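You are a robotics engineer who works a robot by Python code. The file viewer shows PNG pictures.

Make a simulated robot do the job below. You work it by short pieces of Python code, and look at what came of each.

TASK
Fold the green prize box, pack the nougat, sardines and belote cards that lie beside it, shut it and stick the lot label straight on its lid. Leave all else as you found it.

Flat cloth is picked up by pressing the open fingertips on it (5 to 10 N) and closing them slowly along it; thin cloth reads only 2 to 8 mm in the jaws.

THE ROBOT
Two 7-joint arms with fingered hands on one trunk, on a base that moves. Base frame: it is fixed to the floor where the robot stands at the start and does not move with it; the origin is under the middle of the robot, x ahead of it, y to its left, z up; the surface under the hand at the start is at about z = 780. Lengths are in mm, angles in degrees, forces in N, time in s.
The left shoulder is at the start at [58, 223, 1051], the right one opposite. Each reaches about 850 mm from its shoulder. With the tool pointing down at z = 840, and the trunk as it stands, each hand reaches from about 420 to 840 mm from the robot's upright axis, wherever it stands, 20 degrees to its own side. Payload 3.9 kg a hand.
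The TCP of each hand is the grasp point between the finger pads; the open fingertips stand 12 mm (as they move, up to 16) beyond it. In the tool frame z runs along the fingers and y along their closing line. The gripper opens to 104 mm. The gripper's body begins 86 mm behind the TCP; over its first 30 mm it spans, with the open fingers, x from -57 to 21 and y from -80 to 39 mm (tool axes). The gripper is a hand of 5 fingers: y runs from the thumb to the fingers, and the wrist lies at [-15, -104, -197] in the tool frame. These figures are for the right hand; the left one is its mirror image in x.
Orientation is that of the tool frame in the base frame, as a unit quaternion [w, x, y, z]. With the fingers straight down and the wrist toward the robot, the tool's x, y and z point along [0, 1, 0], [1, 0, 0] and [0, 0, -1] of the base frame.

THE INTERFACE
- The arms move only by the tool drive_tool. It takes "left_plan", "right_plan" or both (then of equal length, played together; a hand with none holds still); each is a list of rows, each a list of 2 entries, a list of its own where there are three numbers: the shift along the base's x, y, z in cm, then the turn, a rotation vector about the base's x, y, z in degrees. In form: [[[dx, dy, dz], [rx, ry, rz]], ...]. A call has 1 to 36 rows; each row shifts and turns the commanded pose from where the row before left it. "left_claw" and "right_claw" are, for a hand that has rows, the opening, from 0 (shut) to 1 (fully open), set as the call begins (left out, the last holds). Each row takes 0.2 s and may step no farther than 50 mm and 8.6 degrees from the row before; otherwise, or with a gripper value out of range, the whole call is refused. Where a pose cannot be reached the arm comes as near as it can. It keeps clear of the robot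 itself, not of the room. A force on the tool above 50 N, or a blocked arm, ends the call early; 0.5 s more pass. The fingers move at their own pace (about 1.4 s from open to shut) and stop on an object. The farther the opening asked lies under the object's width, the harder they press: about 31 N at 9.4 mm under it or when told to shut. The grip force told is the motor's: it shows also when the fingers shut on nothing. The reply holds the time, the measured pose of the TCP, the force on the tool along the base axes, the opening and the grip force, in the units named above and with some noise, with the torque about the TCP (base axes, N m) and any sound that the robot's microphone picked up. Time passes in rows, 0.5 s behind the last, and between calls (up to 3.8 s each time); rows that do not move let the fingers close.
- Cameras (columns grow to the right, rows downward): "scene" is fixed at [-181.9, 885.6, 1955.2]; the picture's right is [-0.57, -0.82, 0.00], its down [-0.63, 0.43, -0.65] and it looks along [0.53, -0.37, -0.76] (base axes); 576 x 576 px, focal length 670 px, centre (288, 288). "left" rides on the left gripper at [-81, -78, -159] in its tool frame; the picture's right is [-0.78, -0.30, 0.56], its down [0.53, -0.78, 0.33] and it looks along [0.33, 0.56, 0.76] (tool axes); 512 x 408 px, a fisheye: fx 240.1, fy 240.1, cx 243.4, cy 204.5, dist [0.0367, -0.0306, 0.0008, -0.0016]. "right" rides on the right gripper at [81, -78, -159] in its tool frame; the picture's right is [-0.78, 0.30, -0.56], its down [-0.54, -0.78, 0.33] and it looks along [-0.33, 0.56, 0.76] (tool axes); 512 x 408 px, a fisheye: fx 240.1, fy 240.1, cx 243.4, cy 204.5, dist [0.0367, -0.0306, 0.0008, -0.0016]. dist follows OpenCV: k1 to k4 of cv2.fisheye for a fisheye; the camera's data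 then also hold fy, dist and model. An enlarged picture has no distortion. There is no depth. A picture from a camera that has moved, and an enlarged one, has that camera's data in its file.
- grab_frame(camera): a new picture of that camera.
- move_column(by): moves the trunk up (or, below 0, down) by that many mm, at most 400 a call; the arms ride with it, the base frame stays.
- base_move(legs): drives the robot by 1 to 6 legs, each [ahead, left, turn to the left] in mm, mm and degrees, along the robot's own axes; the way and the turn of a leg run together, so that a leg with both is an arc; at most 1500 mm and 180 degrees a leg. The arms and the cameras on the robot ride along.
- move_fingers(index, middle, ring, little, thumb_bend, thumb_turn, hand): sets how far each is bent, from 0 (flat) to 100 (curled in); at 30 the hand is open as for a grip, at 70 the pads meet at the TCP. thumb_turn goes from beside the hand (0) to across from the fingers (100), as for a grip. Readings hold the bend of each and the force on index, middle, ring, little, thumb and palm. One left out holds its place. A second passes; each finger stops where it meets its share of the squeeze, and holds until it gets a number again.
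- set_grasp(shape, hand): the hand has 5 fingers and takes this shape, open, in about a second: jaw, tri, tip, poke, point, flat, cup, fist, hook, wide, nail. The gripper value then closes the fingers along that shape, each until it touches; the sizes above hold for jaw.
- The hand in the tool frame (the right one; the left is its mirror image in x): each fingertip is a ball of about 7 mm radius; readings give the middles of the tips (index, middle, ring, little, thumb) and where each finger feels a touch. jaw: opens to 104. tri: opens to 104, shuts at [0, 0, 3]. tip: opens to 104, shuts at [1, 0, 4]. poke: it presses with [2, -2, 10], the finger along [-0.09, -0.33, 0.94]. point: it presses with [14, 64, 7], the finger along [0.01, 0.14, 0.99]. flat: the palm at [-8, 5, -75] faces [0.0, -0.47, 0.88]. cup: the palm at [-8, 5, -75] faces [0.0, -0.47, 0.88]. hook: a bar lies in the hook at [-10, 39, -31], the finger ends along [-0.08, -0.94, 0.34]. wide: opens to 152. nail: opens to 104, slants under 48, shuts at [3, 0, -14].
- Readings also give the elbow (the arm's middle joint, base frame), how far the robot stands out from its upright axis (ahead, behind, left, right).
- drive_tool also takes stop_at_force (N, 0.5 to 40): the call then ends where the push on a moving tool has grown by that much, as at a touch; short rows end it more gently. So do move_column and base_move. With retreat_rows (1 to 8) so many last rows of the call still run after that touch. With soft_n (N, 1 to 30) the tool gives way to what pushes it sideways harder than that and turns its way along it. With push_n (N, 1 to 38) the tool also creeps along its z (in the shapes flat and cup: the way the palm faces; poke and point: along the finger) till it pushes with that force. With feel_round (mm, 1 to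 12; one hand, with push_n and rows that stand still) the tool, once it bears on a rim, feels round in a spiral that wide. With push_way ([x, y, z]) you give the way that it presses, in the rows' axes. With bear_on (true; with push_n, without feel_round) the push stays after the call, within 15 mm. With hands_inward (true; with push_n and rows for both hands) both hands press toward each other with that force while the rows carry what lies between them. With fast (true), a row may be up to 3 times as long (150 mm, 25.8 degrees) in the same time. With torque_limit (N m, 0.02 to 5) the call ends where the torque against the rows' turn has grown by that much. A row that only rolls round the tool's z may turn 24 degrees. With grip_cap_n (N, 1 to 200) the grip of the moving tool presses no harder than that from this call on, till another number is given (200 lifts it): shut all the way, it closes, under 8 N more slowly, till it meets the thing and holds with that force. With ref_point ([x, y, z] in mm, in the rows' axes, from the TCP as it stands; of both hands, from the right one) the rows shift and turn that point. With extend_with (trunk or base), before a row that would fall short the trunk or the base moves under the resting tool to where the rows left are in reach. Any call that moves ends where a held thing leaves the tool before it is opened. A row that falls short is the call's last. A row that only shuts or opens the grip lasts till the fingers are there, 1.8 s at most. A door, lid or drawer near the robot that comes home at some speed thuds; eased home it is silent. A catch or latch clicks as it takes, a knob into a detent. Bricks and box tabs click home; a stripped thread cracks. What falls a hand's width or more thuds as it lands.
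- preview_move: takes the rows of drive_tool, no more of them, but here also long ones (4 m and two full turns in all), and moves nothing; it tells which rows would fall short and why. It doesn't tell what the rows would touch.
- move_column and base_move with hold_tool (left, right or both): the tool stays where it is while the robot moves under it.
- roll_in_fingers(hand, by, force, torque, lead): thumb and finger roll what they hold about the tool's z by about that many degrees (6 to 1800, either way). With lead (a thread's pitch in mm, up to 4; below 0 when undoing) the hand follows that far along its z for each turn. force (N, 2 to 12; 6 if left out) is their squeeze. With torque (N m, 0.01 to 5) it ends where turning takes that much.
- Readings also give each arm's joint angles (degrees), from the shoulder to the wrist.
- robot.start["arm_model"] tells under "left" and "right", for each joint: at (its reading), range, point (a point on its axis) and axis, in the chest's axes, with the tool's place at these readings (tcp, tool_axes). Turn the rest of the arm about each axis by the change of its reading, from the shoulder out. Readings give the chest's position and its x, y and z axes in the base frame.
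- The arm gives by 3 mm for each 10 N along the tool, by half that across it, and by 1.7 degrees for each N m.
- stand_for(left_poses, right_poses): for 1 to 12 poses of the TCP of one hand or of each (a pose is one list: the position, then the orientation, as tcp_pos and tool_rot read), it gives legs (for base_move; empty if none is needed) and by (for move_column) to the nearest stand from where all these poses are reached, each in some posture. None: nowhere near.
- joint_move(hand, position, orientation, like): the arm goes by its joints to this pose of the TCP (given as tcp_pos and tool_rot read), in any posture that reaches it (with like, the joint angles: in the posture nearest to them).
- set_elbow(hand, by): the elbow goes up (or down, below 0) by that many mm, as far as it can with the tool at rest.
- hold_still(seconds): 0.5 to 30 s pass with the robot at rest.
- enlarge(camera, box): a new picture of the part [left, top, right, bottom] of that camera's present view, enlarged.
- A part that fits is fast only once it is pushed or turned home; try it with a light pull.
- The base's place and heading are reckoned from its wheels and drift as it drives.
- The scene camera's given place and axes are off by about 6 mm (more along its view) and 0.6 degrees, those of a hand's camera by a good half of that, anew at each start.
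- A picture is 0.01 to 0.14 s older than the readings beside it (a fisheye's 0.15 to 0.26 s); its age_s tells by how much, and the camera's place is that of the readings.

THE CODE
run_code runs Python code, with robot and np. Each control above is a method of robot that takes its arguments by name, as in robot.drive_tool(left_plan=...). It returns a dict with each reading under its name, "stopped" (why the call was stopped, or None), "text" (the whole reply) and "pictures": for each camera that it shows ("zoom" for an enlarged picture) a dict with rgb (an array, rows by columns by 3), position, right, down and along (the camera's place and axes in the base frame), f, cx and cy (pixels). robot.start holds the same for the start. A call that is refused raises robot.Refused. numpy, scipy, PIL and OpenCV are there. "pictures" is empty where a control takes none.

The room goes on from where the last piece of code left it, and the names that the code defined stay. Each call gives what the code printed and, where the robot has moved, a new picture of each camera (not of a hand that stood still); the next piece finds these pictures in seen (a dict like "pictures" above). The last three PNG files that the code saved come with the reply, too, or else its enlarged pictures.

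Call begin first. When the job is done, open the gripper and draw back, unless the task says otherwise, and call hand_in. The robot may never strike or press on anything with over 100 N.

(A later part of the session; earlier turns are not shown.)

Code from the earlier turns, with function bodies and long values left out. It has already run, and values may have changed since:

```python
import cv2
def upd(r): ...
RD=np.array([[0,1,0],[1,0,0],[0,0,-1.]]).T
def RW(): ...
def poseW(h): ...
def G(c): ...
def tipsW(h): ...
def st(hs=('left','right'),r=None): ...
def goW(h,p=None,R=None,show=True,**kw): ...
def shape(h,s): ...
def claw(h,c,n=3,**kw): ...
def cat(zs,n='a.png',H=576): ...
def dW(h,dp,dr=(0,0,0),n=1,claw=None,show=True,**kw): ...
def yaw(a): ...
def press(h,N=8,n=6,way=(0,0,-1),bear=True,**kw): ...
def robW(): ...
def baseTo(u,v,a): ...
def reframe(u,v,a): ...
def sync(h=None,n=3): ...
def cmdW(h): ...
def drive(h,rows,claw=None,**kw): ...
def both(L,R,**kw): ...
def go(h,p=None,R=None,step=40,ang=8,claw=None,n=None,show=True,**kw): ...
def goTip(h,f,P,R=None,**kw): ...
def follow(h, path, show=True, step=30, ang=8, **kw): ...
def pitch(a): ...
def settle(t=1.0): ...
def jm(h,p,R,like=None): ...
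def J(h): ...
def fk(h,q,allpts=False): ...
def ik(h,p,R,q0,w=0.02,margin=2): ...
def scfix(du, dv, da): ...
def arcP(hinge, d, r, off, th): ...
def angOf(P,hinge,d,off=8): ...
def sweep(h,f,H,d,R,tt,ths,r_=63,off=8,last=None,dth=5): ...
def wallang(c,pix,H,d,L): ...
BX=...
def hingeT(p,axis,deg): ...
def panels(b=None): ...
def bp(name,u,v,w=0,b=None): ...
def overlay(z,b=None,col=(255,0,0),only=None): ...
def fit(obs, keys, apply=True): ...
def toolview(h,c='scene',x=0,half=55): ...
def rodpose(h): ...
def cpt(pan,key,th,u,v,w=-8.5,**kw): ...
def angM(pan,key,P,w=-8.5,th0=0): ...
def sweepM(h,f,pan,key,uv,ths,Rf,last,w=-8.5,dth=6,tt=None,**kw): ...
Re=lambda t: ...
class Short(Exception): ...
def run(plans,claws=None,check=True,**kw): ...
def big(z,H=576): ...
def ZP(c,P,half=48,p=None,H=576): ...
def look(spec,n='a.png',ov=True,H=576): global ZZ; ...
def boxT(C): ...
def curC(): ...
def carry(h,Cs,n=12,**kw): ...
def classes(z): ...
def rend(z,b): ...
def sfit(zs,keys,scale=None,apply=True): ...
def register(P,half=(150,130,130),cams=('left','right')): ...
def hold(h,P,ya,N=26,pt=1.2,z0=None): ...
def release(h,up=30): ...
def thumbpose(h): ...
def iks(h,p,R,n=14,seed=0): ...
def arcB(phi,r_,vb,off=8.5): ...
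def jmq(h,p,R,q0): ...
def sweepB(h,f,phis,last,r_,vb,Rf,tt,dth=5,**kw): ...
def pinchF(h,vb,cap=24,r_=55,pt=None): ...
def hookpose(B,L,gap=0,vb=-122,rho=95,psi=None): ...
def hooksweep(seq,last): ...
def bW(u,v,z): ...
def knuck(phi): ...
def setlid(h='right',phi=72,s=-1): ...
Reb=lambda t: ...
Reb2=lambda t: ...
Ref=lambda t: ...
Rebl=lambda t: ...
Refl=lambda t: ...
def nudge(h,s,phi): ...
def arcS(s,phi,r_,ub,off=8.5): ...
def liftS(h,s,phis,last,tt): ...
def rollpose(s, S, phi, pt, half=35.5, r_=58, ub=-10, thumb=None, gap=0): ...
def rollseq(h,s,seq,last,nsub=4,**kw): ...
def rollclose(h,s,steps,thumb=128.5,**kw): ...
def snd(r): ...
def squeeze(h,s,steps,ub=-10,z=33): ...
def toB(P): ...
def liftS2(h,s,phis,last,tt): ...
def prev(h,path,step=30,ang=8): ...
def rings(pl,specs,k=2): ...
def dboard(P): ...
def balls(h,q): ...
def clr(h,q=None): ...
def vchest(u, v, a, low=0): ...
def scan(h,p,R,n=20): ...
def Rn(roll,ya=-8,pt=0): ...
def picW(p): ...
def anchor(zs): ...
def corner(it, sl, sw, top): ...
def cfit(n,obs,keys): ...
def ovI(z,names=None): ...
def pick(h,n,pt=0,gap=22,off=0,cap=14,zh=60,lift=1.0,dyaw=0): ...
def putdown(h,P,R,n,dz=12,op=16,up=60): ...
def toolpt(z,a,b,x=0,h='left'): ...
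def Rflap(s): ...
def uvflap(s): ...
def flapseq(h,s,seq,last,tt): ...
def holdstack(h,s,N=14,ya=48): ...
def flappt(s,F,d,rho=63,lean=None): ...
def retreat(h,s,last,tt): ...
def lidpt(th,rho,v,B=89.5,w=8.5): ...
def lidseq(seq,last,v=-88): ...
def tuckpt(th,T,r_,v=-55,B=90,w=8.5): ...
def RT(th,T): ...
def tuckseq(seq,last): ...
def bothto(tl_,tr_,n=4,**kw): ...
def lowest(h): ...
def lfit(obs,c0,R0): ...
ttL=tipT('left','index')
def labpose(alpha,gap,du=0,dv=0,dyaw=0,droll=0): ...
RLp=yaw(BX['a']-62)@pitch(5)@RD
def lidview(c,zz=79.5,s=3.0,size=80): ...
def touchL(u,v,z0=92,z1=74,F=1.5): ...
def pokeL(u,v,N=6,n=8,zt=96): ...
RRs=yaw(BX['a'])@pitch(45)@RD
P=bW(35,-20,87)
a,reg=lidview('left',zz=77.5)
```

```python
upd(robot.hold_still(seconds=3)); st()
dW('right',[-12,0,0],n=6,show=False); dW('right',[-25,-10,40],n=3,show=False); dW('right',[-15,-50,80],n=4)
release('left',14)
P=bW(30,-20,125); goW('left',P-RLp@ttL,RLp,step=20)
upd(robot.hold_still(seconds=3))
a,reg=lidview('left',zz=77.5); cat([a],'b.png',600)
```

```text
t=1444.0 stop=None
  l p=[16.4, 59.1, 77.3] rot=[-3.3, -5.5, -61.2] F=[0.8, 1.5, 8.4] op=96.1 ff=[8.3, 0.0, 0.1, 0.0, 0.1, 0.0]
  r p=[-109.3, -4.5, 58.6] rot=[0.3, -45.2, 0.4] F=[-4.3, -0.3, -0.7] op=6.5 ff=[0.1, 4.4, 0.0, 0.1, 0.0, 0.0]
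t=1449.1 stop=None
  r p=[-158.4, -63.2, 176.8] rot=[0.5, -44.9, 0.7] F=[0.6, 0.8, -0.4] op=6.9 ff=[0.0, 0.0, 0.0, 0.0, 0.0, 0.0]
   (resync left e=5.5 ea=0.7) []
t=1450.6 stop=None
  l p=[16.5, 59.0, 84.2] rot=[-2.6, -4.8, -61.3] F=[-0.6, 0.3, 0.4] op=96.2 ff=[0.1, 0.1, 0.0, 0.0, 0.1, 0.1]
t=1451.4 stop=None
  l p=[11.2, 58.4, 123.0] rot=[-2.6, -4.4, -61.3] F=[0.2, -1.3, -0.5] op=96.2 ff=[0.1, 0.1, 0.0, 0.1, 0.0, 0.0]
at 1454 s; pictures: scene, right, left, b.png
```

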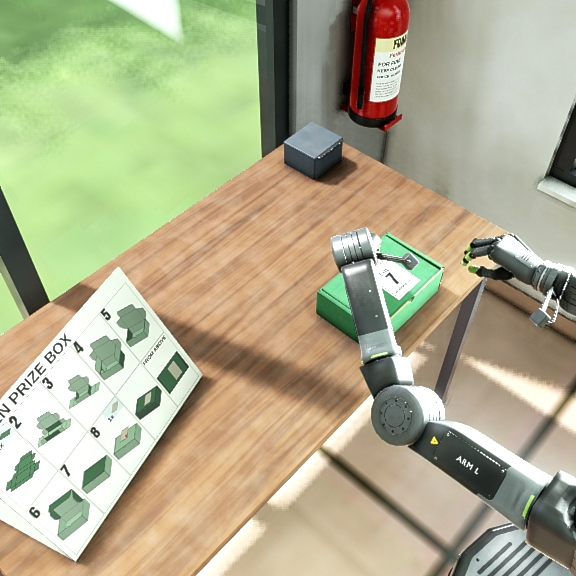

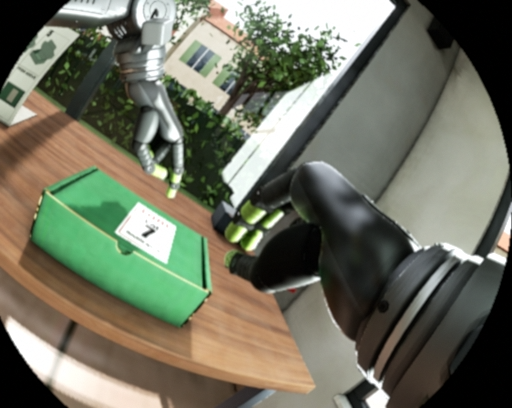

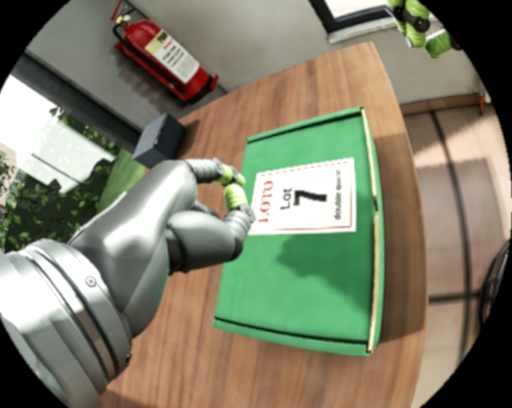

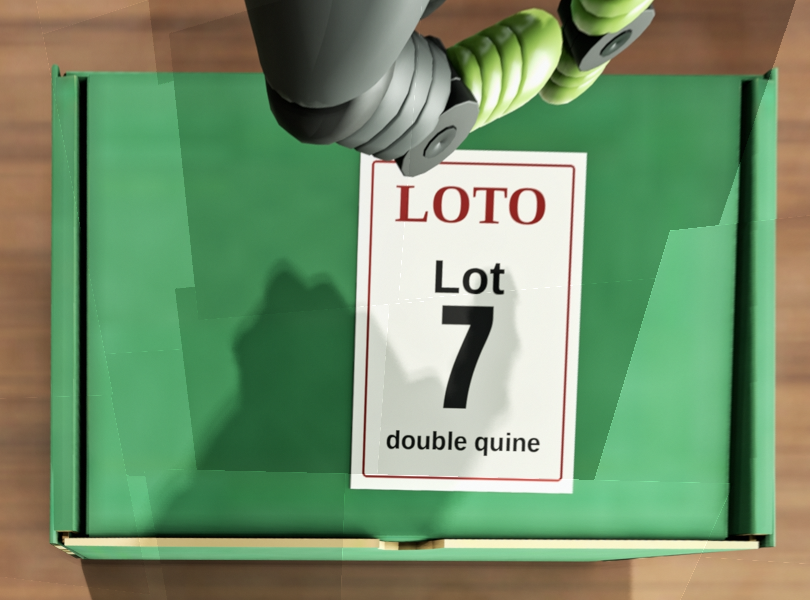

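```python
p,R=poseW('left')
path=[(p+[-30,20,80],RLp),(np.array([-120,170,230.]),yaw(-40)@pitch(15)@RD),(np.array([-190,230,230.]),yaw(-20)@pitch(25)@RD)]
print(prev('left',path))
follow('left',path,step=25); print(clr('left'))
shape('left','jaw'); shape('right','jaw')
claw('left',1.0,n=4,grip_cap_n=200); claw('right',1.0,n=4,grip_cap_n=200)
st()
```

```text
ok
t=1457.9 stop=None
  l p=[-189.7, 232.3, 232.5] rot=[-4.8, -24.8, -19.6] F=[0.5, -0.1, 1.3] op=96.2 ff=[0.1, 0.1, 0.0, 0.0, 0.0, 0.0]
(432.6, 'upper')
t=1462.3 stop=None
  l p=[-190.0, 232.6, 232.4] rot=[-4.7, -24.8, -19.8] F=[-0.0, -0.7, -0.8] op=96.5 ff=[0.1, 0.0, 0.0, 0.1, 0.1, 0.1]
  r p=[-159.6, -62.9, 176.9] rot=[0.5, -44.9, 0.7] F=[-0.0, 0.3, -0.4] op=97.5 ff=[0.0, 0.0, 0.0, 0.0, 0.0, 0.0]
at 1462 s; pictures: scene, right, left
```

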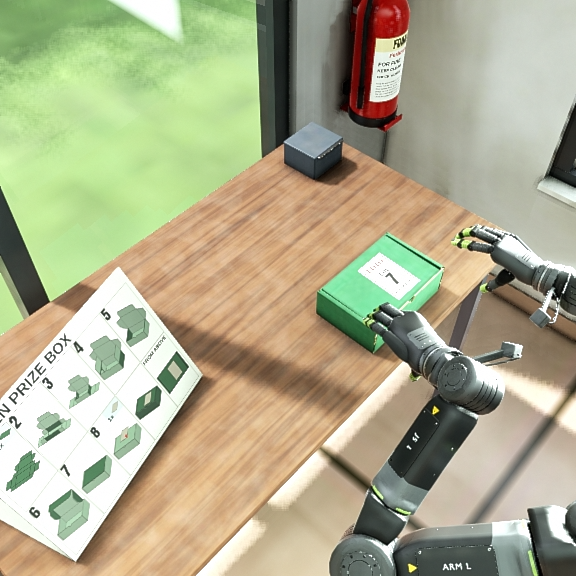

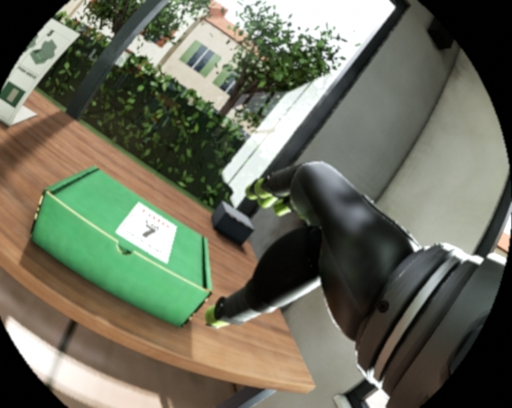

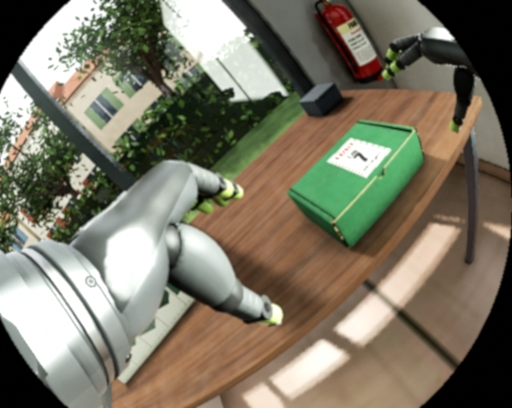

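```python
dW('right',[-50,-20,70],n=4); dW('left',[-40,30,30],n=3)
upd(robot.hold_still(seconds=10))
s0=robot.start['pictures']['scene']['rgb']; s1=robot.grab_frame(camera='scene')['pictures']['scene']['rgb']
cat([s0,s1],'a.png',576)
look([('scene',bW(0,0,40),150),('left',bW(0,0,40),140),('right',bW(0,0,40),140)],'b.png',ov=False,H=576)
```

```text
t=1465.6 stop=None
  r p=[-208.4, -84.5, 246.4] rot=[0.5, -44.9, 0.7] F=[-1.3, -0.4, 0.0] op=97.5 ff=[0.1, 0.1, 0.0, 0.1, 0.1, 0.0]
t=1466.9 stop=None
  l p=[-229.3, 260.3, 261.2] rot=[-4.7, -24.7, -19.8] F=[0.4, -1.1, 0.0] op=96.5 ff=[0.1, 0.1, 0.0, 0.1, 0.0, 0.0]
at 1478 s; pictures: scene, right, left, a.png, b.png
```

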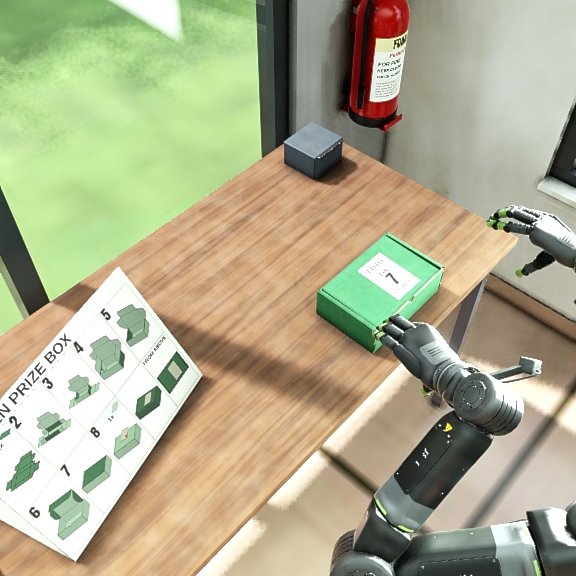

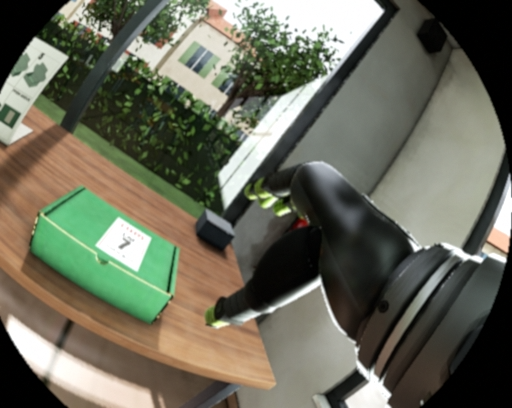

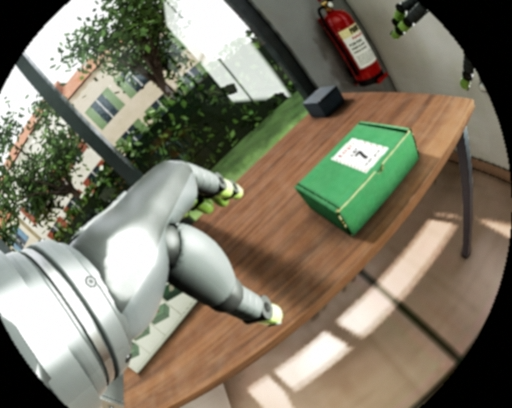

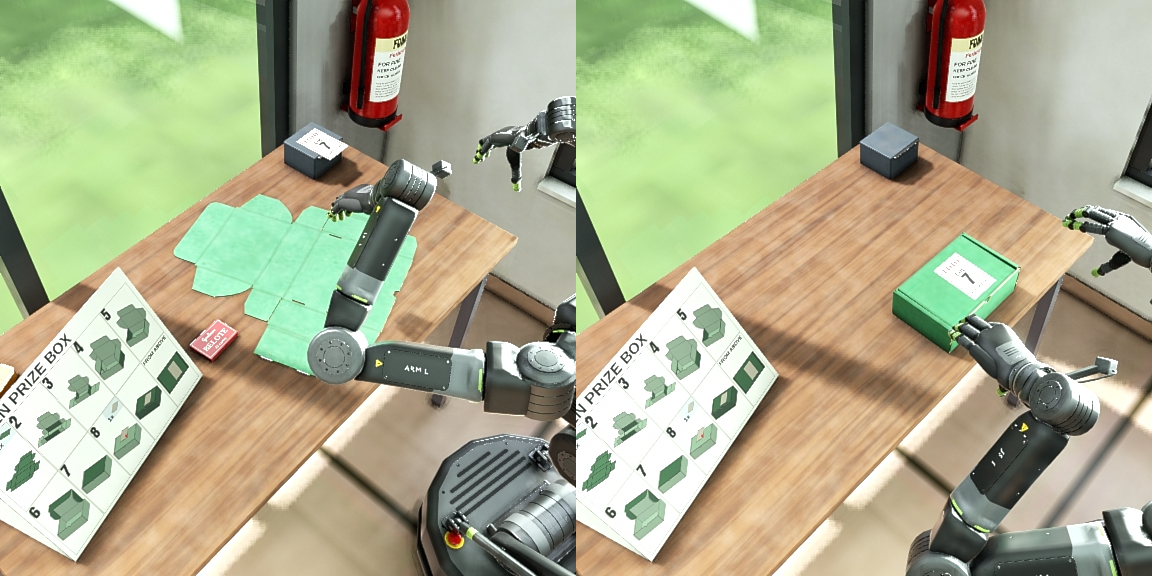

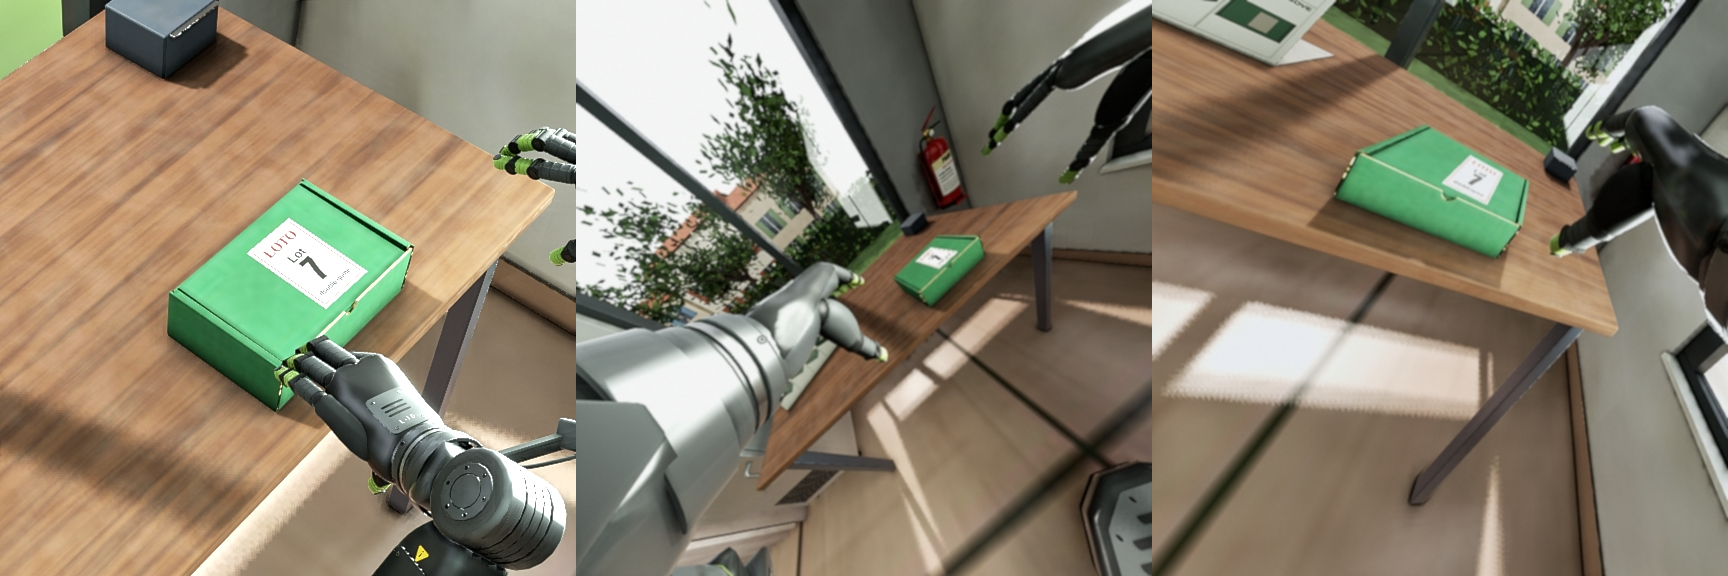

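```python
c0=cv2.resize(s0[330:430,0:100],(500,500),interpolation=cv2.INTER_CUBIC); c1=cv2.resize(s1[330:430,0:100],(500,500),interpolation=cv2.INTER_CUBIC)
cat([c0,c1],'a.png',500)
cat([robot.start['pictures'][k]['rgb'] for k in ('left','right')],'b.png',612)
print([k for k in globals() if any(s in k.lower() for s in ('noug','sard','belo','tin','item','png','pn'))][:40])
```

```text
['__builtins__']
at 1478 s; pictures: a.png, b.png
```

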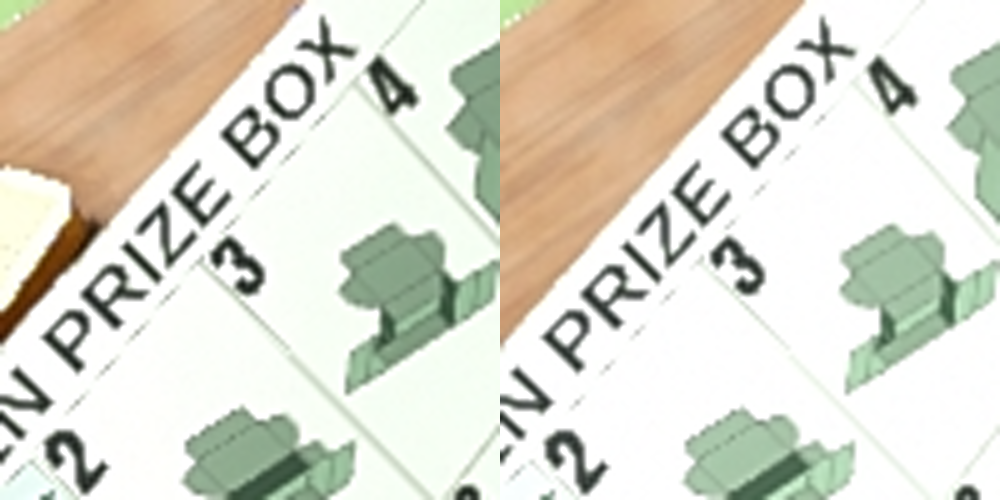

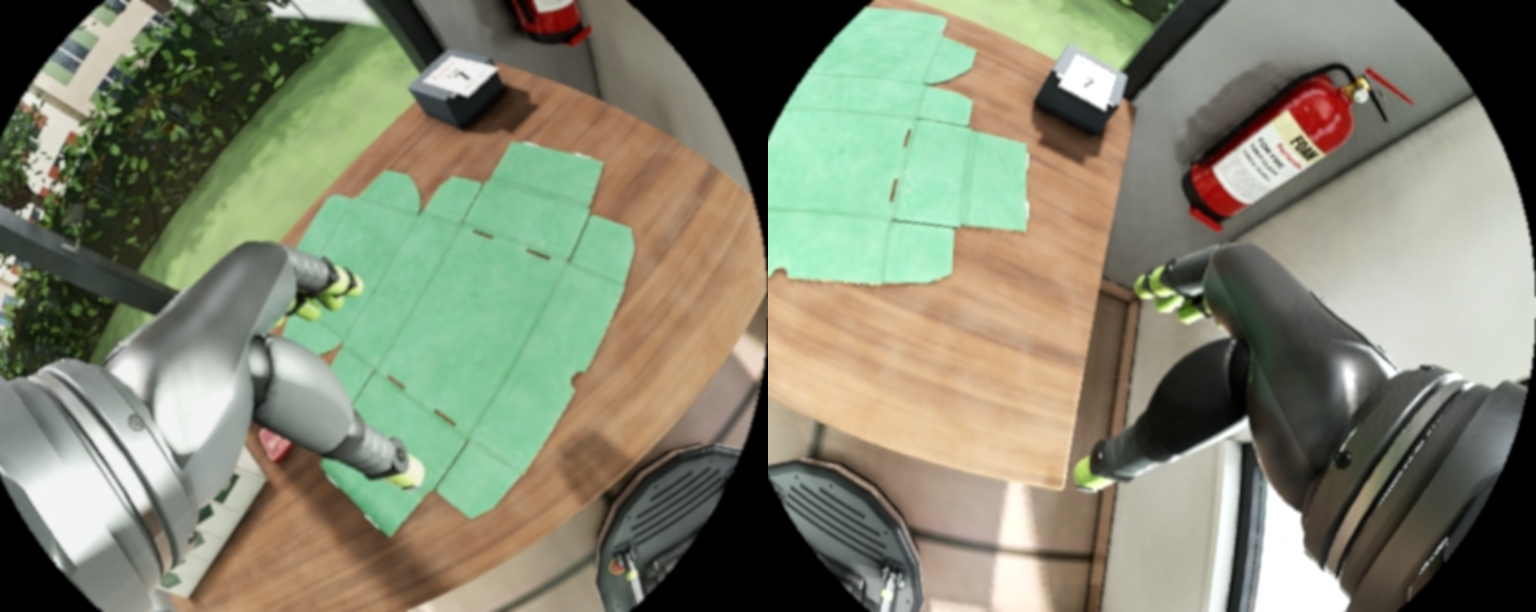

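Request:
hand_in()

```text
Handed in.
```

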